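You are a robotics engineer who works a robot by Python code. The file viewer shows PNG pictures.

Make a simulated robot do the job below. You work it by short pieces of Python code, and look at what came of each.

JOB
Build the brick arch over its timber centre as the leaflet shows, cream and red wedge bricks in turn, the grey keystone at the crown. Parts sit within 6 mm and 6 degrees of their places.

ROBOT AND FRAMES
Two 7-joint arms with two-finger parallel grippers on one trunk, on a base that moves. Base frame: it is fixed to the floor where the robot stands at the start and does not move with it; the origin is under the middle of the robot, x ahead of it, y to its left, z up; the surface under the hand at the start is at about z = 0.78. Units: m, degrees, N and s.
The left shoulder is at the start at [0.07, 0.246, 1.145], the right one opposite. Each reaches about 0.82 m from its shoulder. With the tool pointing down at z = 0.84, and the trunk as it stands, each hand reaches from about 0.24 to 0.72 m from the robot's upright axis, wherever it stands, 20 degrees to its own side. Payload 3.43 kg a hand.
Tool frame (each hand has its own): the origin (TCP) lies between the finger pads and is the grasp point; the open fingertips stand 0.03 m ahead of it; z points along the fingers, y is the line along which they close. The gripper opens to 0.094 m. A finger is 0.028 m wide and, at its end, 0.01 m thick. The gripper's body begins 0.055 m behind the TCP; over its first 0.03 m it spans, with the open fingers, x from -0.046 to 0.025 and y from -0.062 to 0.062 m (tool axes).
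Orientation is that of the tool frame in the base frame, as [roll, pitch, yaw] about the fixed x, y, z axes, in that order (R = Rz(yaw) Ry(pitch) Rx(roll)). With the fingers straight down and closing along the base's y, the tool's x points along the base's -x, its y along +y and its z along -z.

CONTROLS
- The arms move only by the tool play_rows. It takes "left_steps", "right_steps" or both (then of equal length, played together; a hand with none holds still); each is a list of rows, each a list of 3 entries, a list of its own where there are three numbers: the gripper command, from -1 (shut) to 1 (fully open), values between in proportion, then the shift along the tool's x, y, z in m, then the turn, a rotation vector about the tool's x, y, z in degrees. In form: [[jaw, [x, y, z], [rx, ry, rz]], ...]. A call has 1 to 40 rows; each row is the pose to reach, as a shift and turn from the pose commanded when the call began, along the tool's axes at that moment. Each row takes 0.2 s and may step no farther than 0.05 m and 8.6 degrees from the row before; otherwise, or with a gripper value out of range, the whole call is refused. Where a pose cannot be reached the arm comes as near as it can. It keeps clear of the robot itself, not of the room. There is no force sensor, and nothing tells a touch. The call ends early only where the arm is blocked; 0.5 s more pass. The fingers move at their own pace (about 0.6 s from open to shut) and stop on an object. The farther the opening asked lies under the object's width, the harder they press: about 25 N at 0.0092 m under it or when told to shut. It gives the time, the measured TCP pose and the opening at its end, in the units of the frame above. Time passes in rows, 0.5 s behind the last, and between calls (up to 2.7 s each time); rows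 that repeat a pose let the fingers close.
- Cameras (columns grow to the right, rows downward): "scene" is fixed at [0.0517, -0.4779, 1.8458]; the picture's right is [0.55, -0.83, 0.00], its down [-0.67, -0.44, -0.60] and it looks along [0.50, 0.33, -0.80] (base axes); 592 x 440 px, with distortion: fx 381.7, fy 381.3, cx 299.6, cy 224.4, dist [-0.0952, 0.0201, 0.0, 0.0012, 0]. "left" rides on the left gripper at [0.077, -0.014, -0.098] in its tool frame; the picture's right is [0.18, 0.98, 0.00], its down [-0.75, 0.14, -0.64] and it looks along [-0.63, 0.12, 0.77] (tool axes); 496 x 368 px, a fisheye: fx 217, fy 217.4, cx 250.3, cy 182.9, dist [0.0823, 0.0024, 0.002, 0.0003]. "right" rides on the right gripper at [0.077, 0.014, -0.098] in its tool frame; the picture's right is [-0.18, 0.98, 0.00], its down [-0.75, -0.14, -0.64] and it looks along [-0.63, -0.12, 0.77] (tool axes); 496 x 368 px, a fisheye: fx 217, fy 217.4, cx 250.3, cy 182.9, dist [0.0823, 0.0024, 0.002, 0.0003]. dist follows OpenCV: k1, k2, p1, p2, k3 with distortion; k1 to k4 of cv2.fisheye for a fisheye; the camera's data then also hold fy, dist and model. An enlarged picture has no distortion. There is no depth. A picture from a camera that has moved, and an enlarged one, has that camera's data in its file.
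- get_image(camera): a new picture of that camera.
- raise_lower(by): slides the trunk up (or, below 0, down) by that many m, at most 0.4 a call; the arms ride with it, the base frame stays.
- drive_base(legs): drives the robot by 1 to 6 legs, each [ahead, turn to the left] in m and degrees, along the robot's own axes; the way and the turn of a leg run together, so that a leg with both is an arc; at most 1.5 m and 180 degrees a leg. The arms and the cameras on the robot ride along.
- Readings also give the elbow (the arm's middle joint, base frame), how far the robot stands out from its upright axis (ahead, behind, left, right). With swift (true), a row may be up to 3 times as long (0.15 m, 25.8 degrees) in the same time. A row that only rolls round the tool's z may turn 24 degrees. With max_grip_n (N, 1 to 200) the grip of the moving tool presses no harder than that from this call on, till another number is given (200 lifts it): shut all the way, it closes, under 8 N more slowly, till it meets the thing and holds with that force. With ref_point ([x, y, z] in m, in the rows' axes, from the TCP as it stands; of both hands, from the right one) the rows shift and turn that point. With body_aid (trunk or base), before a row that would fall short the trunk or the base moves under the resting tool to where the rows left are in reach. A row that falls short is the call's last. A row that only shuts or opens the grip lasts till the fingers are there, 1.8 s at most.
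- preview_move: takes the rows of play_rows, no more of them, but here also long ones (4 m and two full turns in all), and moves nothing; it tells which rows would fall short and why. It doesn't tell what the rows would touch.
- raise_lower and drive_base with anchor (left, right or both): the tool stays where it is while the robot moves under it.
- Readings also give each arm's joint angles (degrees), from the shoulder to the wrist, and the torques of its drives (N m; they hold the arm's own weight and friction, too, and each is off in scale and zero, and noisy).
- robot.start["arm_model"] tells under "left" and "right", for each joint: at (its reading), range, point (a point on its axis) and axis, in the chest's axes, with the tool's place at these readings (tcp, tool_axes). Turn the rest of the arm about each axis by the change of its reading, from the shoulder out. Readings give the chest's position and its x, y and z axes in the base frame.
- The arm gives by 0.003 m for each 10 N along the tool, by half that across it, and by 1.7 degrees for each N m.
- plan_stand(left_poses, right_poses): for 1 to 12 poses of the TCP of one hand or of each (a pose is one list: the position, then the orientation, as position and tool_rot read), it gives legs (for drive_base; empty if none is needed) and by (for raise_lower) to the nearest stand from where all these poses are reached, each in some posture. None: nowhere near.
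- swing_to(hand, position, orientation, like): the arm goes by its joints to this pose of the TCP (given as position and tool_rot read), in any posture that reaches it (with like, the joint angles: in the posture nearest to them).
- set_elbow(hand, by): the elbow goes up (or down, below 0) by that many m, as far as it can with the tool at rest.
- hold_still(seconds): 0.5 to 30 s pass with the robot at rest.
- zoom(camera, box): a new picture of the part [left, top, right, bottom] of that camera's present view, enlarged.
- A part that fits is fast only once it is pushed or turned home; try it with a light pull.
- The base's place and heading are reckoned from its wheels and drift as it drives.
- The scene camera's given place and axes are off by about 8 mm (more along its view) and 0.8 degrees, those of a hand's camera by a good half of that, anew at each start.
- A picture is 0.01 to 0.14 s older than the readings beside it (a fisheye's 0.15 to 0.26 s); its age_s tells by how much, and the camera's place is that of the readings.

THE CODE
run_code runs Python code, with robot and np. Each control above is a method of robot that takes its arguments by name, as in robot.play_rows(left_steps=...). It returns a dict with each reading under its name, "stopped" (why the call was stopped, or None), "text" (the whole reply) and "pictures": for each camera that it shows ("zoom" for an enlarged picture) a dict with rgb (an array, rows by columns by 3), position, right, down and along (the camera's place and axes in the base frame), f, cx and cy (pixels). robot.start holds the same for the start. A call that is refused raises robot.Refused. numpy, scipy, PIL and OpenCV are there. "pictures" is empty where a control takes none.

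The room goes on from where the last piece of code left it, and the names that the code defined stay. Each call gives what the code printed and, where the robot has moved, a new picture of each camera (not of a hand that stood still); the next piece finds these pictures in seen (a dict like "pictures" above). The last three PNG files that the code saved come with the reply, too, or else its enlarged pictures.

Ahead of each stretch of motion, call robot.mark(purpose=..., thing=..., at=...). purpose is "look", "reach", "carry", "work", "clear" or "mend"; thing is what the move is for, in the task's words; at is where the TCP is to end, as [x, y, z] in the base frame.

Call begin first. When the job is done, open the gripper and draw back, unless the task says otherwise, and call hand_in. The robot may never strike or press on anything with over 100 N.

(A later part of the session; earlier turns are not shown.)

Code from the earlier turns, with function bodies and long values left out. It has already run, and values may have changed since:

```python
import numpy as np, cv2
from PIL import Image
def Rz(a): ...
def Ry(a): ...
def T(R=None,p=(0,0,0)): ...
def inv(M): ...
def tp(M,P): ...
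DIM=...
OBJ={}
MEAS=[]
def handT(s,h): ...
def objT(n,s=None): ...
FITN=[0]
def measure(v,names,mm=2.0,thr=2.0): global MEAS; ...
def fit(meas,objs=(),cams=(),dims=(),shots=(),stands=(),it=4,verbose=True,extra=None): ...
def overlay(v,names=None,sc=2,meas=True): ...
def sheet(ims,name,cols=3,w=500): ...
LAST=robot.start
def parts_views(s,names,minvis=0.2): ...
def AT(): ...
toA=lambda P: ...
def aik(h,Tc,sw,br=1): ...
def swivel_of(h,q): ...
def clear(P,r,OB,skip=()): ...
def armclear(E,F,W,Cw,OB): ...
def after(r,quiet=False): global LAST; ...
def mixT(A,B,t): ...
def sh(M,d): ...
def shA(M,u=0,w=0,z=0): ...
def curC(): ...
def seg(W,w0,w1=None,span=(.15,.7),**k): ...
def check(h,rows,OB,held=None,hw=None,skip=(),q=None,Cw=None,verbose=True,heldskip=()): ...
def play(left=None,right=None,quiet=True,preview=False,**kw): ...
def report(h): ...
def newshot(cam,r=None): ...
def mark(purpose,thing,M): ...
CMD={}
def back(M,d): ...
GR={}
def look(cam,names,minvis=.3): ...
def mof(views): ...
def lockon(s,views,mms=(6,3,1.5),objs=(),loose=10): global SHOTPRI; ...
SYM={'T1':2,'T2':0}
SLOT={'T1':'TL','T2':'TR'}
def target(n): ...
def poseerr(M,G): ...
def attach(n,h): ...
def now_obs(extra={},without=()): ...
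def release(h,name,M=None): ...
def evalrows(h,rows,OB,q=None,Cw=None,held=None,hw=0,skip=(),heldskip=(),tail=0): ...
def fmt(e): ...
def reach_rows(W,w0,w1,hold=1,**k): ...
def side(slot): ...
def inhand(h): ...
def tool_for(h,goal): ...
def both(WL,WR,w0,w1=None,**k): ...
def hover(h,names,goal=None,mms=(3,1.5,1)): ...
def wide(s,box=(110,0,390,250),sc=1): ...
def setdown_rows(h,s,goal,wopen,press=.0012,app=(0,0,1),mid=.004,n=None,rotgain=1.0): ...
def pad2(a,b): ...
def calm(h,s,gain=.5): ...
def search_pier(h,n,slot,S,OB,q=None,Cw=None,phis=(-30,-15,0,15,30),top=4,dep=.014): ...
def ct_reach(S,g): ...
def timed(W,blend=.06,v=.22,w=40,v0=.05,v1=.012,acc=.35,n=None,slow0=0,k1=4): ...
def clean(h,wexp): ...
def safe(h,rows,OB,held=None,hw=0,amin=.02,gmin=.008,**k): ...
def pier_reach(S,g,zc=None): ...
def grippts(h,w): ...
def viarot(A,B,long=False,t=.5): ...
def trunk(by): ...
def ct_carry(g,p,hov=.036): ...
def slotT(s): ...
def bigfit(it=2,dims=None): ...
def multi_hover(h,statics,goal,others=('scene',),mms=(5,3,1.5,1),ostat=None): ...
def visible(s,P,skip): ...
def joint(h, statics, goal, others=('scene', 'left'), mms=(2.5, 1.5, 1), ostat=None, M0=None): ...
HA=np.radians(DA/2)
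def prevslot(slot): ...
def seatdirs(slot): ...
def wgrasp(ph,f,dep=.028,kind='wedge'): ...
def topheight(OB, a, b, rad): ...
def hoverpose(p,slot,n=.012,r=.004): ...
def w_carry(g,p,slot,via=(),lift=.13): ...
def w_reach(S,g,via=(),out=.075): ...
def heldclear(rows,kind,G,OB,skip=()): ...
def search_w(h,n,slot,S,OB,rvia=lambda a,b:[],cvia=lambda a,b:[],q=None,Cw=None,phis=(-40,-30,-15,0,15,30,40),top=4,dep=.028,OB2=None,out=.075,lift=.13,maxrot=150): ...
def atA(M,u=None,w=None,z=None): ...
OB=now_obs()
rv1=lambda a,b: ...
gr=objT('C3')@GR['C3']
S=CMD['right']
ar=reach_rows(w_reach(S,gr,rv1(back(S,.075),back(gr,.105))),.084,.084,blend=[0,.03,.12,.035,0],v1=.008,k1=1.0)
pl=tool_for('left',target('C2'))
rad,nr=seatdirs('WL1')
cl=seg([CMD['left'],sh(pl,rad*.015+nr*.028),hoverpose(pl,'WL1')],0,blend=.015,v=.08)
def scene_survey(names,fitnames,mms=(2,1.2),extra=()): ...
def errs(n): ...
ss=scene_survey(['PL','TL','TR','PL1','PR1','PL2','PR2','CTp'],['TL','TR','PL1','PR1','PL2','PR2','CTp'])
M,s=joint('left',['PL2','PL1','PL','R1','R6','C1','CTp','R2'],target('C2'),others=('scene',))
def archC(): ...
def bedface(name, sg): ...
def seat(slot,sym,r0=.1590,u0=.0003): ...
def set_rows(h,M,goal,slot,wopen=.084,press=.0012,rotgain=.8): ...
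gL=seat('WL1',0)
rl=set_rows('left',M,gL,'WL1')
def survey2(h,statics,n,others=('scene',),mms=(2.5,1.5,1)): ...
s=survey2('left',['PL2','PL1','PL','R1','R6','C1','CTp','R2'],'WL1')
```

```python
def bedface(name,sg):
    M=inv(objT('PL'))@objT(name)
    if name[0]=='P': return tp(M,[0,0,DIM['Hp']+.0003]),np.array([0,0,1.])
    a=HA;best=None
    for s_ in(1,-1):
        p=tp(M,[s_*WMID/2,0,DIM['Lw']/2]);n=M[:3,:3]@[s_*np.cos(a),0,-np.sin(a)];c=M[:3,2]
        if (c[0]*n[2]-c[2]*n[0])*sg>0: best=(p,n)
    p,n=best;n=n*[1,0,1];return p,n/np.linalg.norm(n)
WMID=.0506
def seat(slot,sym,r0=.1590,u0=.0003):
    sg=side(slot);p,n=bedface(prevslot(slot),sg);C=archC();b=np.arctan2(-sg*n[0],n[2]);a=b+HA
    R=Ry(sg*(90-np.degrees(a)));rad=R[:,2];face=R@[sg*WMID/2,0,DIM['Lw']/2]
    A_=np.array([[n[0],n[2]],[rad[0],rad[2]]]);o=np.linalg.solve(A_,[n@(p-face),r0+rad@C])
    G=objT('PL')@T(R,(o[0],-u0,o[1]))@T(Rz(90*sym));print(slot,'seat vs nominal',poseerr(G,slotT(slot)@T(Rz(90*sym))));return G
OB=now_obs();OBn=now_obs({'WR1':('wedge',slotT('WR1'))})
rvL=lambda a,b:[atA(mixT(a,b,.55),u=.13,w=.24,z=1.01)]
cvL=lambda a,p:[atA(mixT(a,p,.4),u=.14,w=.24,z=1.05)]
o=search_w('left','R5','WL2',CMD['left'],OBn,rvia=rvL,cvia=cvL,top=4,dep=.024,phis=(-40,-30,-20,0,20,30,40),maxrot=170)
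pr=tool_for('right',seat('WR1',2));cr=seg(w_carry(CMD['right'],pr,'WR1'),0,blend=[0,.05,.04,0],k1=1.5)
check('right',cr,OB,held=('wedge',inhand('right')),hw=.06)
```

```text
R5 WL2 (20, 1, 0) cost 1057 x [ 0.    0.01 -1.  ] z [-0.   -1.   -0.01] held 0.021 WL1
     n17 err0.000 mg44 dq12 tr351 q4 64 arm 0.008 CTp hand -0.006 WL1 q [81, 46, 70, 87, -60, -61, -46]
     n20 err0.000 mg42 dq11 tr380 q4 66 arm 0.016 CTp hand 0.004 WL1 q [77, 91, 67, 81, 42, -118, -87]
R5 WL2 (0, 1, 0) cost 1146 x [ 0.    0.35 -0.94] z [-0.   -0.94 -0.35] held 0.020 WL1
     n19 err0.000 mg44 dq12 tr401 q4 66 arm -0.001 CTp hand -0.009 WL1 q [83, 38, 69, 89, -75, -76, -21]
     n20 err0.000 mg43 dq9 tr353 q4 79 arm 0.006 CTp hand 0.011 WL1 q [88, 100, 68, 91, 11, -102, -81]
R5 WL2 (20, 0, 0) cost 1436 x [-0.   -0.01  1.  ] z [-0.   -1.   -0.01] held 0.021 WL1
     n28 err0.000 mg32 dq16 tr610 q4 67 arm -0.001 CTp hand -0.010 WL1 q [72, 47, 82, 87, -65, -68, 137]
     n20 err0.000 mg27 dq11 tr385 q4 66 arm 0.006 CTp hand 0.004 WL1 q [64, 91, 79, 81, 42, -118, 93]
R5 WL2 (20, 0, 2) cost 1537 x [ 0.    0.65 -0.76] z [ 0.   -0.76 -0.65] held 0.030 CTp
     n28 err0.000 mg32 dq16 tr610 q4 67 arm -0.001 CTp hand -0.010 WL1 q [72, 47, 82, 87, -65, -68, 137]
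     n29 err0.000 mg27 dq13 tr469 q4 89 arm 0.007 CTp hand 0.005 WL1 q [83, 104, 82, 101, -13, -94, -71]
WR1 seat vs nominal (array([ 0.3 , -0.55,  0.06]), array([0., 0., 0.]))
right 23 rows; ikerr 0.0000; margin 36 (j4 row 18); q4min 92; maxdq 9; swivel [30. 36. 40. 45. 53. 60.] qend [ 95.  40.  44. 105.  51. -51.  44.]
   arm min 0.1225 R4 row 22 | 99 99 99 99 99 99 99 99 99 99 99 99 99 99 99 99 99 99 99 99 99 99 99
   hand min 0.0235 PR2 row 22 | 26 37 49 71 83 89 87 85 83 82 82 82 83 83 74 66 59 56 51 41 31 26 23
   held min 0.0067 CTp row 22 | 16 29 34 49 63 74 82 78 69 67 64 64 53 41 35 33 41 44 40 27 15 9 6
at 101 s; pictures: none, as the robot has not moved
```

```python
def swtable(h,Tw,OB,Cw=None,sws=(-30,-20,-10,0,10,20,30,40,50,60,75,90)):
    Cw=curC() if Cw is None else Cw;Q,mg,E,F,W,d=aik(h,inv(Cw)@Tw,np.radians(sws));ac=armclear(E,F,W,Cw,OB)
    return 'd%.2f '%d+' '.join('%3d/%-3d'%(a*1000,m) for a,m in zip(ac,mg))
print(' '*22,'     '.join('%3d'%s for s in(-30,-20,-10,0,10,20,30,40,50,60,75,90)))
stack=lambda k:{'W%s%d'%(s_,i):('wedge',slotT('W%s%d'%(s_,i))) for s_ in'LR' for i in range(1,k+1)}
for n,k in(('R5',1),('C1',2),('R6',3),('R6',1),('C1',3)):
    OBk=now_obs(stack(k),without=['R5'] if n!='R5' else [])
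    for ph in(0,15,30,45):
        g=objT(n)@wgrasp(ph,1,.022);P,r_=grippts('left',.082);print(n,k,'%3d'%ph,'%3d'%(1000*clear(tp(g,P),r_,OBk)[0]),'%5.2f'%(inv(AT())@g)[1,2],swtable('left',g,OBk))
for sl_ in('WL2','WL3','WL4'):
    for tilt in(-30,0,20):
        p=slotT(sl_)@wgrasp(tilt,1,.022);print(sl_,'%3d'%tilt,'   %5.2f'%(inv(AT())@p)[2,2],swtable('left',p,OBk))
```

```text
-30     -20     -10       0      10      20      30      40      50      60      75      90
R5 1   0  10 -0.00 d0.49  21/-6   25/0    28/7    30/15   30/22   30/30   29/37   27/43   23/49   15/54    2/54  -15/54 
R5 1  15  10 -0.25 d0.49  26/0    30/6    32/13   34/21   35/28   35/36   34/43   32/49   29/55   21/55    7/55   -8/55 
R5 1  30   4 -0.49 d0.50  24/5    30/12   35/19   38/26   40/34   40/41   39/47   35/54   31/59   24/59   12/59   -2/54 
R5 1  45  -8 -0.69 d0.52  18/12   27/18   32/25   35/31   36/38   37/45   35/51   33/57   29/62   24/66   14/66    1/50 
C1 2   0  10 -0.00 d0.48  29/4    33/11   36/19   38/26   39/34   39/41   37/49   35/53   31/53   27/53   18/53    3/53 
C1 2  15  10 -0.26 d0.49  37/11   40/18   43/25   46/32   47/40   47/47   47/54   44/55   42/55   37/55   23/55   -7/49 
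C1 2  30  10 -0.50 d0.50  40/18   47/24   50/31   52/38   54/45   52/52   46/59   38/60   29/60   15/60   -6/60  -25/43 
C1 2  45  10 -0.71 d0.53  39/24   45/30   43/37   39/41   35/45   29/49   20/55    8/63   -4/67  -17/67  -33/66  -41/38 
R6 3   0  10 -0.00 d0.57  48/31   46/36   43/42   40/47   38/52   35/58   33/59   31/59   30/59   28/59   21/59    9/42 
R6 3  15  10 -0.26 d0.59  22/39   25/43   28/48   30/48   33/48   36/48   39/48   41/48   42/48   40/48   33/48   20/40 
R6 3  30  10 -0.50 d0.62 -13/28   -6/28    0/28    3/28    6/28    9/28   11/28   12/28   13/28   13/28   10/28    5/28 
R6 3  45  10 -0.71 d0.65 -31/-50 -29/-50 -28/-50 -26/-50 -25/-50 -23/-50 -22/-50 -21/-50 -21/-50 -21/-50 -21/-50 -22/-50
R6 1   0  10 -0.00 d0.57  84/31   97/36  109/42  117/47  115/52  111/58  106/59  100/59   94/59   85/59   69/59   52/42 
R6 1  15  10 -0.26 d0.59  90/39  102/43  107/48  106/48  104/48  101/48   98/48   94/48   87/48   80/48   68/48   55/40 
R6 1  30  10 -0.50 d0.62  68/28   76/28   83/28   83/28   82/28   81/28   78/28   75/28   71/28   66/28   57/28   45/28 
R6 1  45  10 -0.71 d0.65  38/-50  40/-50  41/-50  42/-50  42/-50  42/-50  42/-50  41/-50  40/-50  38/-50  34/-50  29/-50
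C1 3   0  10 -0.00 d0.48  29/4    33/11   36/19   38/26   39/34   39/41   37/49   35/53   31/53   15/53  -19/53  -49/53 
C1 3  15  10 -0.26 d0.49  37/11   40/18   43/25   46/32   47/40   46/47   38/54   23/55    8/55   -6/55  -30/55  -45/49 
C1 3  30  10 -0.50 d0.50  40/18   42/24   39/31   35/38   30/45   18/52    6/59   -5/60  -15/60  -22/60  -32/60  -41/43 
C1 3  45  10 -0.71 d0.53  27/24   24/30   19/37   13/41    4/45   -4/49   -9/55   -9/63  -15/67  -22/67  -33/66  -41/38 
WL2 -30    -0.77 d0.42 107/32  112/31  116/25  120/19  123/13  125/6   127/3   128/4   128/8   127/15  124/37  120/37 
WL2   0    -0.35 d0.48 104/25  116/34  120/39  123/33  126/27  129/21  130/13  131/4   132/7   132/25  130/47  126/39 
WL2  20    -0.01 d0.52  68/-50  88/-50 102/9   100/20   98/28   95/34   92/35   89/29   86/21   83/35   79/29   76/19 
WL3 -30    -0.90 d0.38 131/18  135/20  138/14  140/8   141/2   142/-2  141/0   140/-1  138/0   135/3   130/16  123/27 
WL3   0    -0.57 d0.43 119/34  124/31  128/25  132/18  135/12  137/5   139/4   140/5   140/8   139/15  136/39  131/39 
WL3  20    -0.25 d0.46 107/9   114/23  118/33  122/28  125/22  127/15  128/7   129/3   128/9   128/22  125/45  122/40 
WL4 -30    -0.98 d0.35 179/4   181/8   182/2   182/-1  182/-6  180/-10 177/-12 174/-13 169/-14 164/-14 156/-10 147/16 
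WL4   0    -0.75 d0.39 142/18  146/19  149/13  151/7   153/1   153/-3  153/0   152/0   150/0   147/3   141/15  135/28 
WL4  20    -0.48 d0.41 117/28  122/27  126/21  130/15  132/8   134/4   135/3   135/4   135/6   134/12  131/31  126/34
at 101 s; pictures: none, as the robot has not moved
```

```python
SLOT['R5']='WL2';SYM['R5']=0;GR['R5']=wgrasp(10,1,.022);gl=objT('R5')@GR['R5'];S=CMD['left']
a=back(S,.085);b=back(gl,.11)
al=seg([S,a,atA(mixT(a,b,.25),u=.10,w=.32,z=1.01),atA(mixT(a,b,.7),u=.135,w=.16,z=1.0),b],.084,.084,blend=[0,.02,.06,.08,0])
n=max(len(al),len(cr));print(len(al),len(cr))
al=seg([S,a,atA(mixT(a,b,.25),u=.10,w=.32,z=1.01),atA(mixT(a,b,.7),u=.135,w=.16,z=1.0),b],.084,.084,blend=[0,.02,.06,.08,0],n=n)
Q=check('left',al,OBn);play(left=al,right=cr,preview=True)
```

```text
16 23
left 23 rows; ikerr 0.0001; margin 35 (j6 row 4); q4min 49; maxdq 11; swivel [60. 61. 75. 81. 79. 76.] qend [ 97.  49.  68.  98. -57. -79. -29.]
   arm min 0.0617 rods row 3 | 73 67 61 61 78 96 99 99 99 99 99 99 99 99 99 99 89 78 73 70 69 68 68
   hand min 0.0101 rods row 4 | 11 11 13 19 10 20 26 21 26 31 38 43 47 50 50 49 48 47 46 45 45 45 45
every row is in reach
at 101 s; pictures: scene
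```

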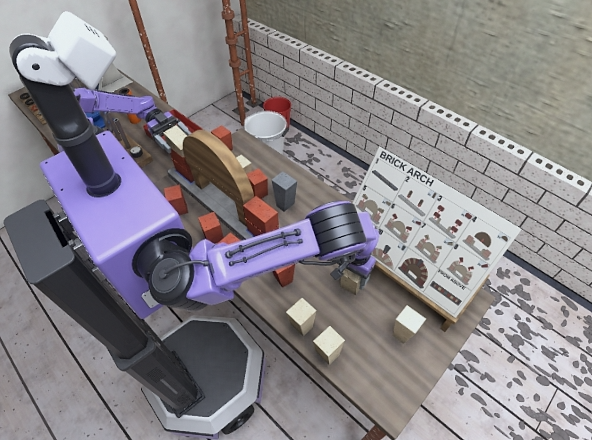

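```python
a=sh(back(S,.07),[0,0,.035])
al=seg([S,a,atA(mixT(a,b,.25),u=.10,w=.31,z=1.02),atA(mixT(a,b,.7),u=.135,w=.16,z=1.0),b],.084,.084,blend=[0,.02,.06,.08,0],n=n)
Q=check('left',al,OBn)
mark('carry','cream wedge brick',pr);r=play(left=al+al[-1:],right=cr+cr[-1:])
STR=['PR2','PR1','PL','CTp','R3','R4','K','R2','R5','TR']
gR=seat('WR1',2);M,s=joint('right',STR,gR,others=('scene',))
sheet([overlay(v) for v in s['hv']],'a.png',2,550)
```

```text
left 23 rows; ikerr 0.0001; margin 38 (j6 row 5); q4min 54; maxdq 10; swivel [61. 67. 77. 82. 81. 79.] qend [ 95.  50.  72.  98. -58. -81. -28.]
   arm min 0.0661 CTp row 22 | 76 76 79 87 99 99 99 99 99 99 99 99 99 99 99 99 87 77 72 69 67 66 66
   hand min 0.0112 WL1 row 0 | 11 11 11 15 22 25 21 19 26 32 38 43 47 50 50 49 48 47 46 45 45 45 45
left t 106.6 at [ 0.128  -0.0297  0.9651] off mm [0.9 0.9 0.7] deg [-0.04 -0.19  0.3 ] w 0.0847 q [ 93.  51.  74.  98. -58. -83. -27.] sw 80 chest z 1.2283
right t 106.6 at [-0.0008 -0.2345  0.9783] off mm [-1.1 -0.8 -1.1] deg [-0.16  0.11 -0.03] w 0.0606 q [ 95.  40.  44. 106.  51. -50.  44.] sw 60 chest z 1.2283
WR1 seat vs nominal (array([ 0.3 , -0.55,  0.06]), array([0., 0., 0.]))
n 267 median mm 0.140 inl 1.00
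right e [-1.4447 -0.5849 -1.2035  0.0531  0.0106 -0.0188]
n 465 median mm 0.115 inl 1.00
err (array([-0.72, -6.1 , 11.06]), array([ 0.42, -0.09, -0.02])) sd [0.18 0.14 0.2  0.1  0.09 0.2 ] vs inhand (array([-0.2 ,  0.01,  0.18]), array([ 0.56, -0.17,  0.03])) [('right', 102), ('scene', 96)]
at 107 s; pictures: scene, right, left, a.png
```

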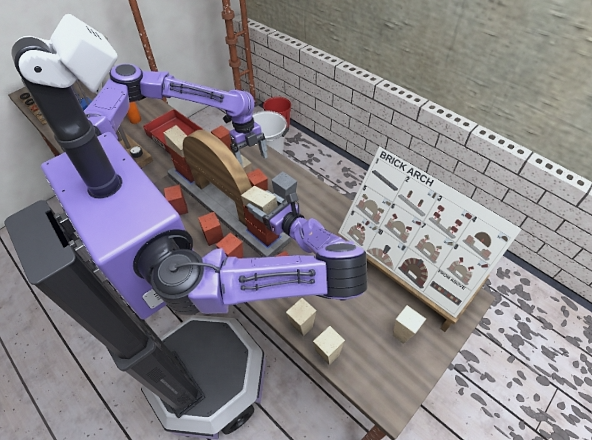

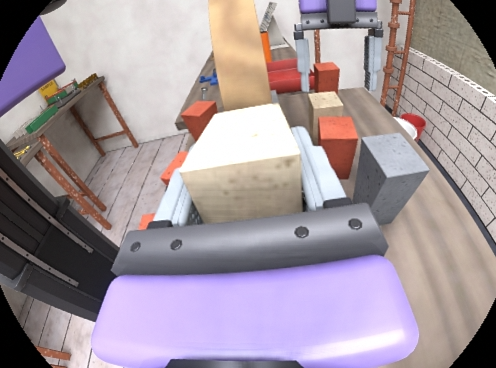

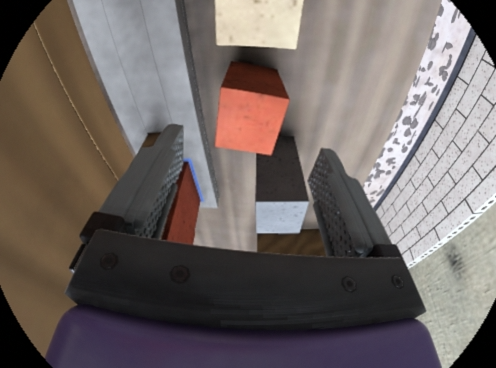

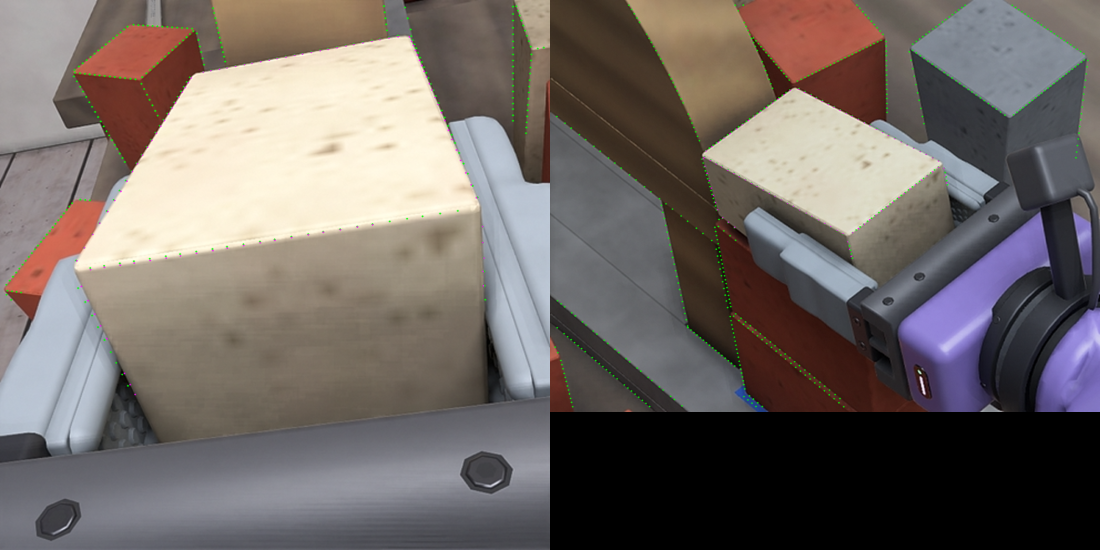

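```python
rr=set_rows('right',M,gR,'WR1');mark('carry','cream wedge brick',rr[-1][0]);r=play(right=rr)
release('right','WR1',gR);s=survey2('right',STR,'WR1');calm('right',s)
def elbow_to(h,sw,go=True):
    Q,mg,E,F,W,d=aik(h,inv(curC())@CMD[h],np.radians([sw]));by=float(tp(curC(),E[0])[2]-LAST[h+'_elbow'][2]);print('by',by,'margin',mg)
    if go:
        r=after(robot.set_elbow(hand=h,by=round(by,3)),True);print(r['stopped'],r['text'][:80]);report(h)
OB=now_obs();print(swtable('left',CMD['left'],OB))
mark('reach','red wedge brick',gl);elbow_to('left',22)
s2,vs=look('left',['R5','C1','K','PL','CTp','PR1'],.2);lockon(s2,vs);print('hand-cmd',poseerr(handT(s2,'left'),CMD['left']));calm('left',s2,.8)
al2=reach_rows([CMD['left'],gl],.084,.084,v=.10,v1=.008);Q=check('left',al2,OB,hw=.062)
sheet([overlay(v) for v in s['hv']],'a.png',2,400)
```

```text
right t 108.3 at [ 0.0012 -0.2285  0.9684] off mm [ 0.1 -1.   0.9] deg [-0.02 -0.26 -0.02] w 0.0842 q [ 93.  38.  45. 104.  51. -50.  43.] sw 61 chest z 1.2284
n 343 median mm 0.122 inl 1.00
right e [-0.9698 -0.7732  0.0815  0.0288 -0.0327 -0.1069]
n 550 median mm 0.115 inl 1.00
WR1 err (array([ 1.16, -0.18,  0.39]), array([ 0.55, -0.12, -0.15])) vs aim [-0.37  0.86 -0.33  0.16  0.55  0.1 ] [('right', 107), ('scene', 100)]
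d0.45  78/-1   80/5    81/13   82/21   83/29   82/37   81/40   79/44   76/45   73/45   68/45   55/45 
by 0.16217456894693294 margin [38.7286]
None clock: 110.3
left_position: [0.7848, 0.1994, 0.9653]
left_tool_rot: [179.8, 10.2
left t 110.3 at [ 0.1278 -0.0294  0.9653] off mm [0.7 1.1 0.9] deg [-0.24 -0.15  0.2 ] w 0.0847 q [131.  18.  16.  98. -12. -44. -68.] sw 25 chest z 1.228
n 574 median mm 0.125 inl 0.96
left e [-0.4069 -0.4136  1.6164  0.0052  0.0359 -0.0334]
hand-cmd (array([-0.46,  0.17, -0.13]), array([-0.06, -0.15,  0.19]))
left 10 rows; ikerr 0.0000; margin 36 (j2 row 7); q4min 90; maxdq 3; swivel [24. 24. 23. 23. 23.] qend [114.  13.  17.  90. -16. -33. -71.]
   arm min 0.0338 CTp row 7 | 72 61 53 48 39 35 34 33 33 33
   hand min 0.0009 R5 row 9 | 41 24 13 11 11 11 11 11 11 0
at 110 s; pictures: scene, right, a.png
```

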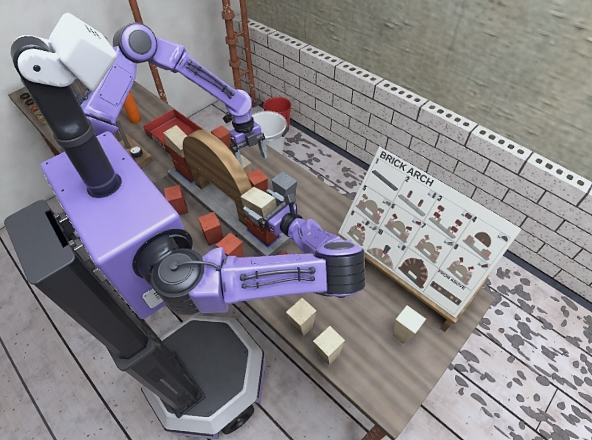

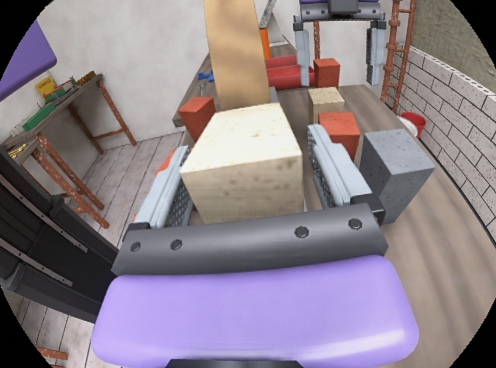

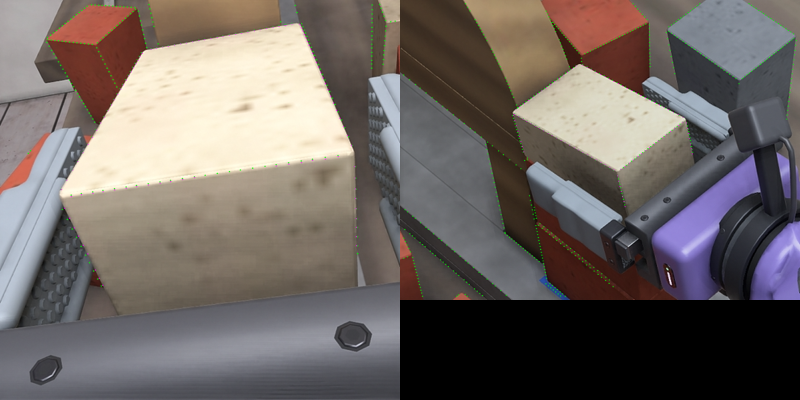

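```python
DIM['wi']=.0382;DIM['wo']=.0623;DIM['kwi']=.0382;DIM['kwo']=.0696;FITN[0]+=1
for n in('WL1','WR1'): fit([m for m in MEAS if m['o']==n],objs=[n],verbose=False);print(n,errs(n))
def w_reach(S,g,via=(),out=.075): return [S,sh(back(S,out),[0,0,.03])]+list(via)+[back(g,.105),g]
OB=now_obs();OBn=now_obs({'WL2':('wedge',slotT('WL2'))},without=['R5'])
rvR=lambda a,b:[atA(mixT(a,b,.4),w=-.40,z=1.03)]
cvR=lambda a,p:[atA(mixT(a,p,.5),w=-.36,z=1.03)]
o=search_w('right','R4','WR2',CMD['right'],OB,rvia=rvR,cvia=cvR,top=4,dep=.026)
```

```text
WL1 (array([-0.61,  0.43,  0.29]), array([-0.34,  0.  , -0.28]))
WR1 (array([ 1.15, -0.25,  0.22]), array([ 0.37, -0.09, -0.15]))
R4 WR2 (15, 0, 2) cost 633 x [0.   0.1  0.99] z [ 0.    0.99 -0.1 ] held 0.005 WR1
     n19 err0.000 mg29 dq9 tr312 q4 104 arm 0.118 WR1 hand 0.011 WR1 q [119, 6, 18, 112, -26, -32, 55]
     n20 err0.000 mg24 dq8 tr315 q4 110 arm 0.127 WR1 hand 0.007 WR1 q [99, 42, 47, 110, 50, -46, 47]
R4 WR2 (30, 0, 0) cost 654 x [-0.   -0.77 -0.63] z [ 0.    0.63 -0.77] held 0.003 WR1
     n18 err0.000 mg37 dq8 tr279 q4 95 arm 0.123 R4 hand 0.011 WR1 q [110, 15, 24, 100, -15, -57, 53]
     n23 err0.000 mg20 dq7 tr328 q4 102 arm 0.129 WR1 hand 0.003 WR1 q [111, 38, 59, 117, -47, -38, -30]
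R4 WR2 (40, 0, 0) cost 657 x [-0.   -0.87 -0.49] z [ 0.    0.49 -0.87] held 0.003 WR1
     n18 err0.000 mg37 dq9 tr285 q4 84 arm 0.098 leaflet hand 0.011 WR1 q [104, 16, 28, 91, -7, -72, 54]
     n23 err0.000 mg25 dq6 tr316 q4 94 arm 0.113 leaflet hand 0.002 WR1 q [113, 33, 61, 116, -52, -47, -16]
R4 WR2 (15, 0, 0) cost 723 x [-0.   -0.58 -0.81] z [ 0.    0.81 -0.58] held 0.004 WR1
     n19 err0.000 mg29 dq9 tr312 q4 104 arm 0.118 WR1 hand 0.011 WR1 q [119, 6, 18, 112, -26, -32, 55]
     n23 err0.000 mg12 dq9 tr392 q4 114 arm 0.127 WR1 hand 0.006 WR1 q [100, 46, 63, 117, -34, -31, -55]
at 110 s; pictures: none, as the robot has not moved
```

```python
SLOT['R4']='WR2';SYM['R4']=2;GR['R4']=wgrasp(10,0,.026);gr=objT('R4')@GR['R4'];S=CMD['right']
W=w_reach(S,gr,rvR(back(S,.075),back(gr,.105)))
ar=reach_rows(W,.084,.084,blend=[0,.02,.06,.035,0],v1=.008,k1=1.0)
al2=reach_rows([CMD['left'],gl],.084,.084,v=.08,v1=.008,hold=2)
check('right',ar,OB,hw=.062);play(left=al2,right=ar,preview=True)
if safe('right',ar[:-1],OB):
    mark('reach','red wedge bricks',gr);r=play(left=al2,right=ar)
    if clean('left',.0604): attach('R5','left')
    if clean('right',.0604): attach('R4','right')
OB=now_obs()
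gL=seat('WL2',0);gR=seat('WR2',2);pl=tool_for('left',gL);pr=tool_for('right',gR)
def w_carry(g,p,slot,via=(),lift=.13,lw=0,lu=0):
    rad,nr=seatdirs(slot);return [g,shA(g,z=lift,w=lw,u=lu)]+list(via)+[sh(p,rad*.045+nr*.05),hoverpose(p,slot)]
g=CMD['left'];WL=w_carry(g,pl,'WL2',[atA(mixT(g,pl,.45),u=.135,w=.25,z=1.06)],.135)
g=CMD['right'];WR=w_carry(g,pr,'WR2',[atA(mixT(g,pr,.55),w=-.37,z=1.05)],.10,lw=-.01)
cl,cr=both(WL,WR,0,blend=[0,.04,.08,.04,0],k1=1.5)
check('left',cl,OB,held=('wedge',inhand('left')),hw=.06);check('right',cr,OB,held=('wedge',inhand('right')),hw=.06);play(left=cl,right=cr,preview=True)
Image.fromarray(np.zeros((8,8,3),np.uint8)).save('z.png')
```

```text
right 25 rows; ikerr 0.0001; margin 24 (j4 row 15); q4min 105; maxdq 7; swivel [59. 49. 38. 21. 17.] qend [122.   1.  16. 116. -28. -23.  56.]
   arm min 0.1145 WR1 row 22 | 99 99 99 99 99 99 99 99 99 99 99 99 99 99 99 99 99 99 99 99 99 99 99 99 99
   hand min 0.0009 R4 row 24 | 11 12 25 42 57 69 76 78 78 76 72 67 62 54 43 28 14 12 11 11 11 11 11 11 0
every row is in reach
n24 err0.000 mg24 dq7 tr332 q4 105 arm 0.115 WR1 hand 0.012 WR1 q [122, 1, 16, 116, -28, -23, 56]
left t 116.2 at [ 0.1239 -0.0509  0.8567] off mm [ 0.7 -1.6  0.6] deg [-0.16 -0.27  0.02] w 0.0606 q [114.  14.  17.  90. -16. -33. -71.] sw 23 chest z 1.228
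right t 116.2 at [-0.0631 -0.366   0.8539] off mm [0.3 0.4 1.8] deg [ 0.07 -0.12 -0.05] w 0.0604 q [123.  -0.  15. 116. -24. -22.  53.] sw 14 chest z 1.228
WL2 seat vs nominal (array([ 0.3 , -0.05,  0.13]), array([-0.34, -0.  ,  0.  ]))
WR2 seat vs nominal (array([ 0.3 , -0.58,  0.25]), array([ 0.37, -0.  ,  0.  ]))
left 20 rows; ikerr 0.0001; margin 4 (j1 row 15); q4min 74; maxdq 21; swivel [23. 31. 48. 69. 39.] qend [ 162.   71.  -31.   87.   50. -111. -100.]
   arm min 0.0389 CTp row 0 | 38 49 66 92 99 99 99 99 99 99 99 99 99 99 99 99 99 99 99 99
   hand min 0.0245 WL1 row 19 | 38 41 41 42 44 48 52 60 66 67 56 46 48 57 61 55 43 33 27 24
   held min 0.0064 CTp row 19 | 15 36 40 43 44 53 62 75 76 70 57 36 22 33 42 39 25 14 9 6
right 20 rows; ikerr 0.0000; margin 21 (j4 row 2); q4min 112; maxdq 9; swivel [15. 29. 41. 50. 60.] qend [106.  41.  44. 113.  48. -43.  50.]
   arm min 0.1246 WR1 row 0 | 99 99 99 99 99 99 99 99 99 99 99 99 99 99 99 99 99 99 99 99
   hand min 0.0232 WR1 row 19 | 52 67 73 74 73 70 68 66 66 65 61 55 52 51 55 52 41 31 25 23
   held min 0.0064 CTp row 19 | 15 44 81 84 76 67 59 50 38 26 22 13 14 29 39 39 25 14 9 6
every row is in reach
at 116 s; pictures: scene, right, left, z.png
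```

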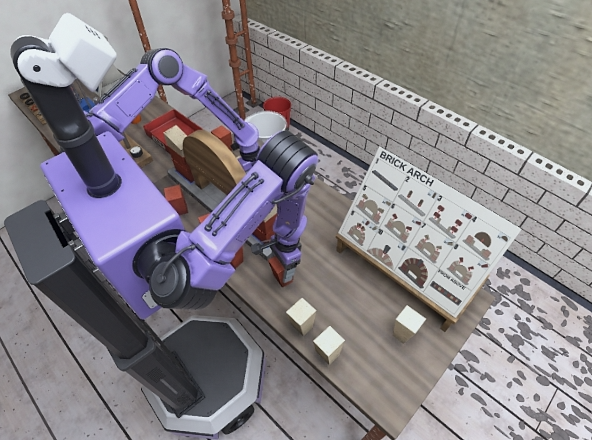

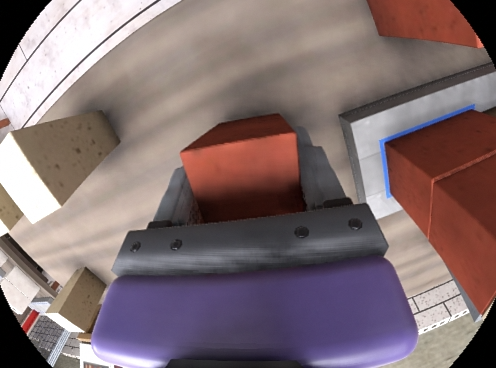

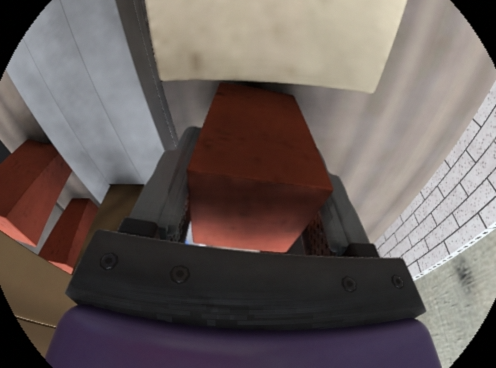

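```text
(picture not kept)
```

```python
def w_carry(g,p,slot,via=(),lift=.13,lw=0,lu=0,pre=(.045,.05)):
    rad,nr=seatdirs(slot);return [g,shA(g,z=lift,w=lw,u=lu)]+list(via)+[sh(p,rad*pre[0]+nr*pre[1]),hoverpose(p,slot)]
best=None
for t_,u_,w_,z_,pre in [(t_,u_,w_,z_,pre) for t_ in(.45,.7) for u_ in(.135,) for w_ in(.22,.28) for z_ in(1.03,1.06) for pre in((.04,.03),(.03,.04))]:
    g=CMD['left'];W=w_carry(g,pl,'WL2',[atA(mixT(g,pl,t_),u=u_,w=w_,z=z_)],.135,pre=pre);rows=seg(W,0,blend=[0,.04,.08,.03,0],k1=1.5,n=22)
    e=evalrows('left',rows,OB,hw=.06);hc=min(x[0] for x in heldclear(rows[1:-4],'wedge',inv(inhand('left')),OB))
    c=e['trav']+20*e['dq']+20000*max(0,.02-hc)
    if e['err']<.001 and (best is None or c<best[0]): best=(c,W,(t_,u_,w_,z_,pre),hc,e)
print(best[2:4],fmt(best[4]))
g=CMD['right'];WR=w_carry(g,pr,'WR2',[atA(mixT(g,pr,.6),w=-.385,z=1.075)],.10,lw=-.01)
cl=seg(best[1],0,blend=[0,.04,.08,.03,0],k1=1.5,n=22);cr=seg(WR,0,blend=[0,.04,.08,.04,0],k1=1.5,n=22)
check('left',cl,OB,held=('wedge',inhand('left')),hw=.06);check('right',cr,OB,held=('wedge',inhand('right')),hw=.06);play(left=cl,right=cr,preview=True)
Image.fromarray(np.zeros((8,8,3),np.uint8)).save('z.png')
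```

```text
((0.7, 0.135, 0.22, 1.06, (0.04, 0.03)), np.float64(0.02498290284206768)) n22 err0.000 mg17 dq15 tr453 q4 72 arm 0.037 CTp hand 0.025 WL1 q [148, 115, 29, 87, 9, -121, -57]
left 22 rows; ikerr 0.0001; margin 17 (j1 row 15); q4min 72; maxdq 15; swivel [ 23.  26.  49.  58.  99. 102.] qend [ 148.  115.   29.   87.    9. -121.  -57.]
   arm min 0.0373 CTp row 0 | 37 46 54 72 93 99 99 99 99 99 99 99 99 99 99 99 99 99 99 99 99 99
   hand min 0.0245 WL1 row 21 | 35 41 41 41 42 44 48 52 59 61 65 69 59 47 46 47 47 40 33 28 25 24
   held min 0.0064 CTp row 21 | 11 32 38 42 44 45 51 60 70 75 76 70 56 34 24 29 31 27 21 13 8 6
right 22 rows; ikerr 0.0001; margin 21 (j4 row 2); q4min 112; maxdq 9; swivel [15. 27. 39. 47. 56. 59.] qend [107.  40.  43. 113.  50. -43.  49.]
   arm min 0.1233 WR1 row 0 | 99 99 99 99 99 99 99 99 99 99 99 99 99 99 99 99 99 99 99 99 99 99
   hand min 0.0232 WR1 row 21 | 51 65 73 76 77 77 77 78 81 85 87 83 77 69 61 58 57 49 39 30 25 23
   held min 0.0064 CTp row 21 | 13 38 74 88 83 77 72 67 60 52 47 44 36 27 29 40 43 35 22 13 8 6
every row is in reach
at 116 s; pictures: scene, z.png
```

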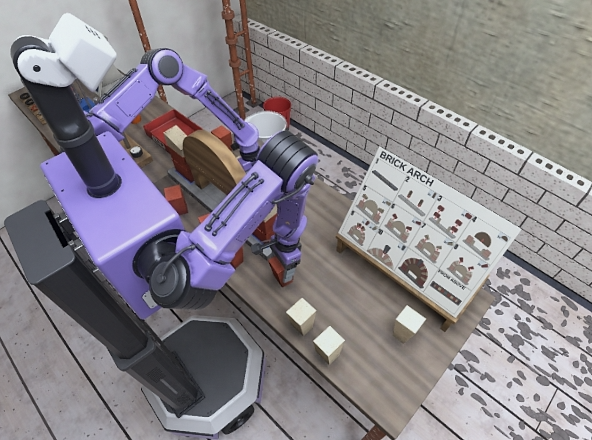

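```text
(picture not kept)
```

```python
res=[]
for t_,u_,w_,z_,pre in [(t_,u_,w_,z_,pre) for t_ in(.1,.25,.4) for u_ in(.11,.135) for w_ in(.17,.24) for z_ in(1.06,1.10) for pre in((.04,.03),(.025,.04))]:
    g=CMD['left'];W=w_carry(g,pl,'WL2',[atA(mixT(g,pl,t_),u=u_,w=w_,z=z_)],.135,pre=pre);rows=seg(W,0,blend=[0,.04,.08,.03,0],k1=1.5,n=22)
    e=evalrows('left',rows,OB,hw=.06);hc=min(x[0] for x in heldclear(rows[1:-4],'wedge',inv(inhand('left')),OB));sw=np.degrees(swivel_of('left',e['Q'][-1]))
    if e['err']<.001: res.append((e['trav']+20*e['dq']+20000*max(0,.02-hc)+3*abs(sw-15),W,(t_,u_,w_,z_,pre),hc,e,sw))
res.sort(key=lambda x:x[0])
for x in res[:5]: print(x[2],'%.3f sw %.0f'%(x[3],x[5]),fmt(x[4]))
```

```text
(0.1, 0.135, 0.24, 1.1, (0.025, 0.04)) 0.024 sw 42 n22 err0.000 mg4 dq11 tr385 q4 84 arm 0.039 CTp hand 0.025 WL1 q [163, 72, -31, 87, 49, -111, -100]
(0.1, 0.135, 0.17, 1.1, (0.04, 0.03)) 0.023 sw 42 n22 err0.000 mg4 dq12 tr387 q4 84 arm 0.039 CTp hand 0.025 WL1 q [164, 72, -31, 87, 48, -111, -100]
(0.1, 0.135, 0.24, 1.1, (0.04, 0.03)) 0.020 sw 42 n22 err0.000 mg4 dq11 tr388 q4 83 arm 0.039 CTp hand 0.025 WL1 q [164, 72, -32, 87, 48, -111, -99]
(0.25, 0.11, 0.24, 1.1, (0.025, 0.04)) 0.026 sw 41 n22 err0.000 mg4 dq12 tr386 q4 85 arm 0.039 CTp hand 0.025 WL1 q [163, 72, -31, 87, 49, -111, -100]
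(0.25, 0.11, 0.24, 1.1, (0.04, 0.03)) 0.022 sw 42 n22 err0.000 mg4 dq12 tr392 q4 83 arm 0.039 CTp hand 0.025 WL1 q [164, 72, -31, 87, 48, -111, -99]
at 116 s; pictures: none, as the robot has not moved
```

```python
cl=seg(res[0][1],0,blend=[0,.04,.08,.03,0],k1=1.5,n=22)
check('left',cl,OB,held=('wedge',inhand('left')),hw=.06);play(left=cl,right=cr,preview=True)
mark('carry','red wedge bricks',pl);r=play(left=cl+cl[-1:],right=cr+cr[-1:])
STL=['WL1','PL2','PL1','PL','R1','R6','C1','CTp'];STR=['WR1','PR2','PR1','PL','CTp','R3','K','R2','R1','C1']
ML,sl=joint('left',STL,gL,others=('scene',));MR,sr=joint('right',STR,gR,others=('scene',))
sheet([overlay(v) for v in sl['hv']+sr['hv']],'a.png',4,400)
```

```text
left 22 rows; ikerr 0.0001; margin 4 (j1 row 17); q4min 84; maxdq 11; swivel [23. 27. 38. 55. 40. 41.] qend [ 163.   72.  -31.   87.   49. -111. -100.]
   arm min 0.0390 CTp row 0 | 39 49 67 94 99 99 99 99 99 99 99 99 99 99 99 99 99 99 99 99 99 99
   hand min 0.0245 WL1 row 21 | 38 41 41 42 44 48 52 60 69 85 76 66 59 56 56 56 56 53 45 34 27 24
   held min 0.0064 CTp row 21 | 16 36 41 44 52 67 72 74 76 74 62 46 32 23 25 30 34 30 22 13 8 6
every row is in reach
left t 122.0 at [0.0002 0.2227 1.0357] off mm [-0.1  0.3  1. ] deg [ 0.13 -0.04  0.08] w 0.0606 q [ 154.   67.  -29.   87.   56. -113. -104.] sw 33 chest z 1.232
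right t 122.0 at [ 0.0011 -0.2192  1.0334] off mm [0.8 1.1 0.7] deg [-0.34  0.11  0.27] w 0.0604 q [106.  40.  43. 113.  49. -43.  49.] sw 60 chest z 1.232
n 72 median mm 0.032 inl 1.00
left e [ 1.9408  1.0987 -0.8955 -0.0259 -0.2239 -0.008 ]
n 210 median mm 0.131 inl 0.99
err (array([-0.01,  3.12, 11.49]), array([ 0.64, -0.02, -0.23])) sd [0.35 0.18 0.19 0.12 0.16 0.19] vs inhand (array([-0.22,  0.7 , -0.35]), array([ 0.44, -0.  , -0.25])) [('left', 45), ('scene', 93)]
n 409 median mm 0.153 inl 0.99
right e [-1.1424 -0.006  -0.8121 -0.0205 -0.1072  0.0346]
n 591 median mm 0.134 inl 0.95
err (array([ 0.46, -1.63, 11.43]), array([ 0.14, -0.06,  0.27])) sd [0.14 0.15 0.19 0.1  0.08 0.18] vs inhand (array([-0.23, -0.28, -0.46]), array([ 0.52, -0.13,  0.11])) [('right', 91), ('scene', 91)]
at 122 s; pictures: scene, right, left, a.png
```

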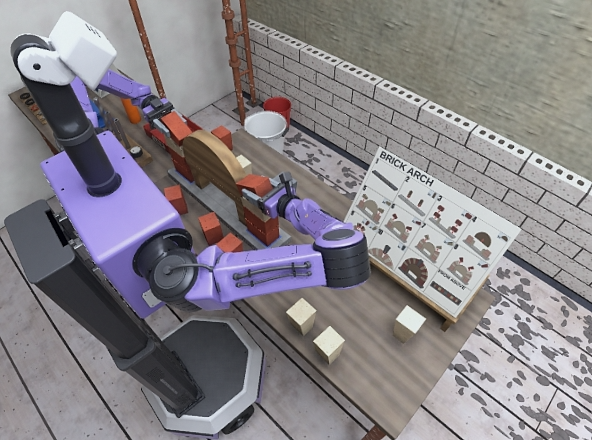

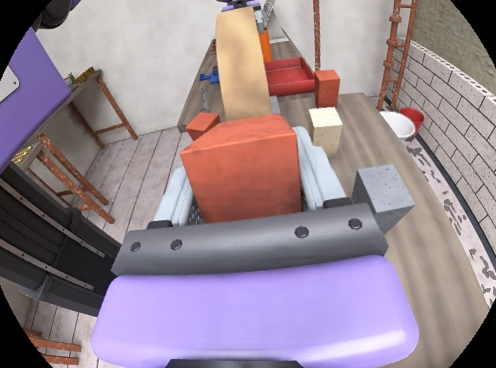

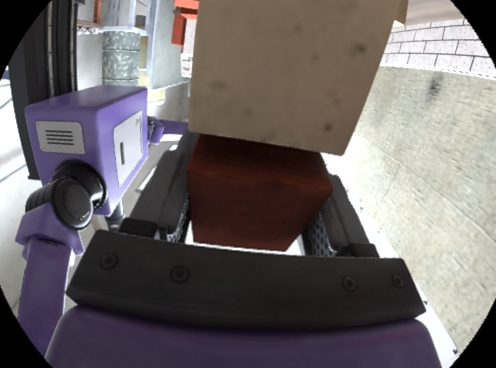

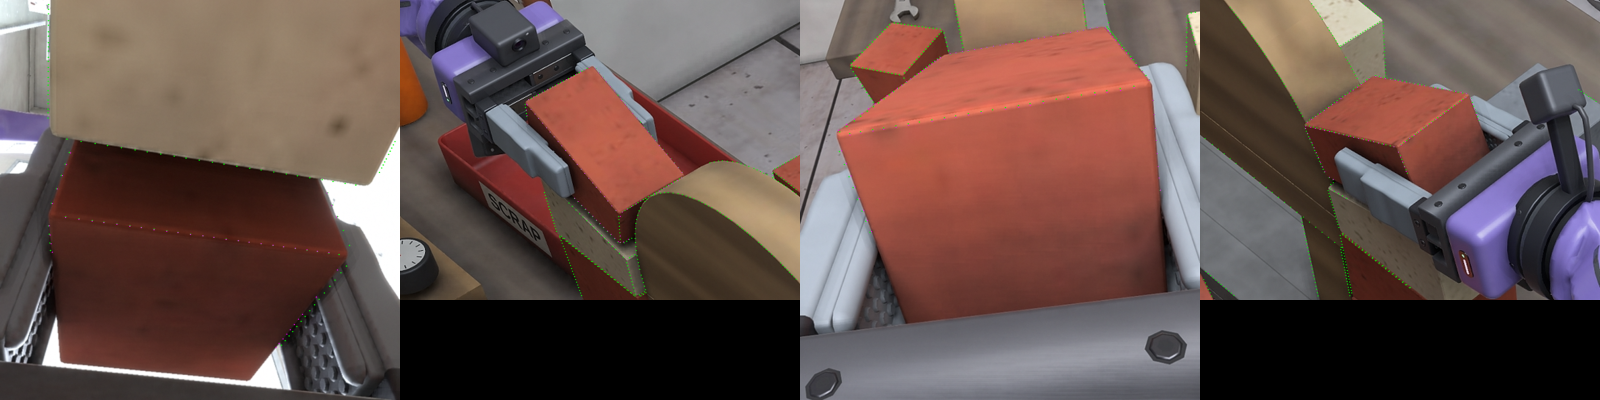

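```python
rl,rr=pad2(set_rows('left',ML,gL,'WL2',rotgain=.6),set_rows('right',MR,gR,'WR2',rotgain=.6))
mark('carry','red wedge bricks',rl[-1][0]);r=play(left=rl,right=rr)
release('left','WL2',gL);release('right','WR2',gR)
sl=survey2('left',STL,'WL2');calm('left',sl);sr=survey2('right',STR,'WR2');calm('right',sr)
def polar(names):
    for n in names:
        sl_='K' if n=='Kp' else n;G=slotT(sl_);M=objT(n);c=tp(M,[0,0,.05]);c0=tp(G,[0,0,.05]);rad=G[:3,2];sg=0 if n=='Kp' else side(n);tan=-G[:3,0]*(sg or -1)
        gap=np.linalg.norm((tp(inv(objT('PL')),M[:3,3])-archC())[[0,2]])-DIM['cR']
        print('%s: radial %+.2f toward-crown %+.2f u %+.2f mm | angle %s | gap to centre %.2f'%(n,(c-c0)@rad*1000,(c-c0)@tan*1000,(toA(c)-toA(c0))[0]*1000,errs(n)[1],gap*1000))
polar(['WL1','WL2','WR1','WR2'])
OB=now_obs()
rvL=lambda a,b:[atA(mixT(a,b,.3),u=.10,w=.30,z=1.08),atA(mixT(a,b,.75),u=.135,w=.19,z=1.03)]
cvL=lambda a,p:[atA(mixT(a,p,.1),u=.135,w=.22,z=1.12)]
o=search_w('left','C1','WL3',CMD['left'],OB,rvia=rvL,cvia=cvL,top=3,dep=.024,phis=(-15,0,10,20))
rvR=lambda a,b:[atA(mixT(a,b,.4),u=0,w=-.52,z=1.05)]
cvR=lambda a,p:[atA(mixT(a,p,.5),u=0,w=-.45,z=1.08)]
o=search_w('right','C4','WR3',CMD['right'],OB,rvia=rvR,cvia=cvR,top=3,dep=.026,phis=(-30,-15,0,15,25),maxrot=170)
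Image.fromarray(np.zeros((8,8,3),np.uint8)).save('z.png')
```

```text
left t 124.4 at [-0.0011  0.2185  1.0231] off mm [-1.2 -1.3  1.6] deg [-0.19 -0.06 -0.17] w 0.0843 q [ 151.   69.  -25.   86.   54. -112. -104.] sw 35 chest z 1.2322
right t 124.4 at [ 0.0004 -0.2187  1.0204] off mm [0.7 0.3 0.2] deg [-0.05  0.08 -0.17] w 0.0842 q [104.  40.  44. 112.  50. -42.  47.] sw 60 chest z 1.2322
n 94 median mm 0.058 inl 1.00
left e [ 1.1472  0.5191  0.5098 -0.0378 -0.0465  0.0037]
n 237 median mm 0.072 inl 0.99
WL2 err (array([ 0.51, -0.1 , -0.06]), array([-0.18, -0.33,  0.04])) vs aim [ 0.16 -0.21 -0.11 -0.15 -0.16 -0.3 ] [('left', 53), ('scene', 90)]
n 398 median mm 0.139 inl 0.99
right e [-1.0263 -0.7622 -1.5947 -0.0554 -0.2062 -0.0037]
n 590 median mm 0.117 inl 0.96
WR2 err (array([ 0.06, -0.59,  0.47]), array([ 0.41, -0.07,  0.07])) vs aim [-0.2  -0.24  0.08 -0.04  0.03  0.09] [('right', 100), ('scene', 92)]
WL1: radial +0.46 toward-crown -0.06 u -0.36 mm | angle [-0.34  0.   -0.28] | gap to centre 1.34
WL2: radial -0.11 toward-crown -0.18 u +0.37 mm | angle [-0.18 -0.33  0.04] | gap to centre 0.65
WR1: radial +0.27 toward-crown -0.14 u +1.01 mm | angle [ 0.37 -0.09 -0.15] | gap to centre 0.48
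WR2: radial +0.72 toward-crown -0.13 u +0.10 mm | angle [ 0.41 -0.07  0.07] | gap to centre 0.84
C1 WL3 (10, 1, 0) cost 752 x [ 0.    0.42 -0.91] z [-0.   -0.91 -0.42] held 0.020 WL2
     n17 err0.000 mg15 dq14 tr414 q4 60 arm 0.044 CTp hand 0.010 WL2 q [116, 11, -1, 90, 22, -32, -102]
     n19 err0.000 mg4 dq11 tr304 q4 88 arm 0.051 CTp hand 0.011 WL2 q [160, 47, -37, 101, 55, -99, -114]
C1 WL3 (0, 1, 0) cost 759 x [ 0.    0.57 -0.82] z [-0.   -0.82 -0.57] held 0.020 WL2
     n19 err0.000 mg16 dq12 tr423 q4 62 arm 0.037 CTp hand 0.010 WL2 q [116, -1, -6, 91, 21, -30, -94]
     n19 err0.000 mg4 dq11 tr299 q4 92 arm 0.044 CTp hand 0.011 WL2 q [161, 39, -38, 105, 52, -91, -118]
C1 WL3 (20, 1, 0) cost 826 x [ 0.    0.25 -0.97] z [ 0.   -0.97 -0.25] held 0.021 WL2
     n16 err0.000 mg16 dq16 tr409 q4 59 arm 0.050 CTp hand 0.010 WL2 q [114, 21, 4, 88, 23, -37, -108]
     n19 err0.000 mg4 dq11 tr321 q4 84 arm 0.055 CTp hand 0.004 WL2 q [160, 55, -35, 96, 58, -107, -109]
C4 WR3 (0, 1, 0) cost 684 x [0.   0.57 0.82] z [ 0.    0.82 -0.57] held 0.002 WR2
     n19 err0.000 mg20 dq9 tr368 q4 69 arm 0.144 leaflet hand 0.010 WR2 q [110, 37, -2, 69, -4, -45, 71]
     n21 err0.000 mg11 dq8 tr316 q4 71 arm 0.153 leaflet hand 0.011 WR2 q [128, 28, 40, 118, 29, -26, 79]
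C4 WR3 (15, 1, 0) cost 704 x [0.   0.76 0.65] z [ 0.    0.65 -0.76] held 0.002 WR2
     n20 err0.000 mg18 dq10 tr391 q4 78 arm 0.138 leaflet hand 0.010 WR2 q [112, 22, -14, 78, -12, -29, 81]
     n21 err0.000 mg9 dq7 tr298 q4 80 arm 0.147 leaflet hand 0.006 WR2 q [141, 13, 35, 117, 27, -29, 94]
C4 WR3 (-15, 1, 0) cost 735 x [0.   0.34 0.94] z [ 0.    0.94 -0.34] held 0.010 WR2
     n19 err0.000 mg23 dq8 tr365 q4 54 arm 0.140 leaflet hand 0.010 WR2 q [101, 44, 8, 54, 11, -66, 65]
     n22 err0.000 mg15 dq9 tr365 q4 56 arm 0.148 leaflet hand 0.007 WR2 q [114, 38, 47, 117, 37, -30, 63]
at 124 s; pictures: scene, right, left, z.png
```

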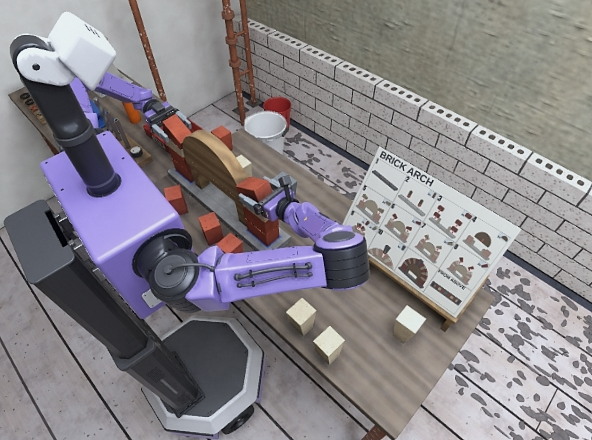

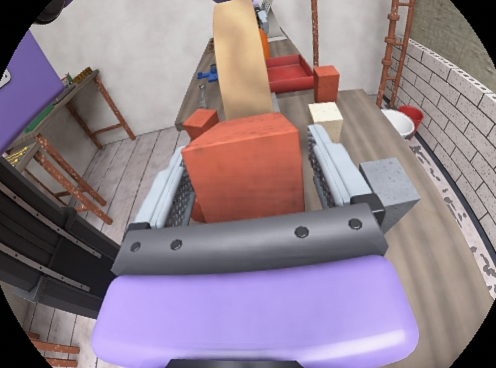

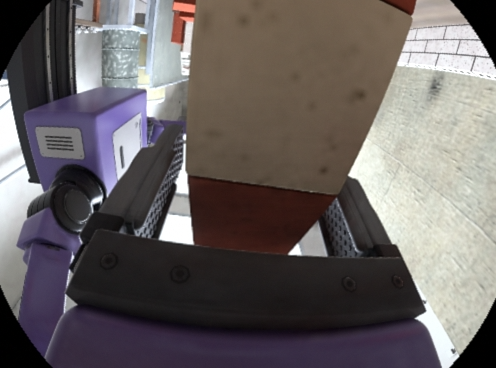

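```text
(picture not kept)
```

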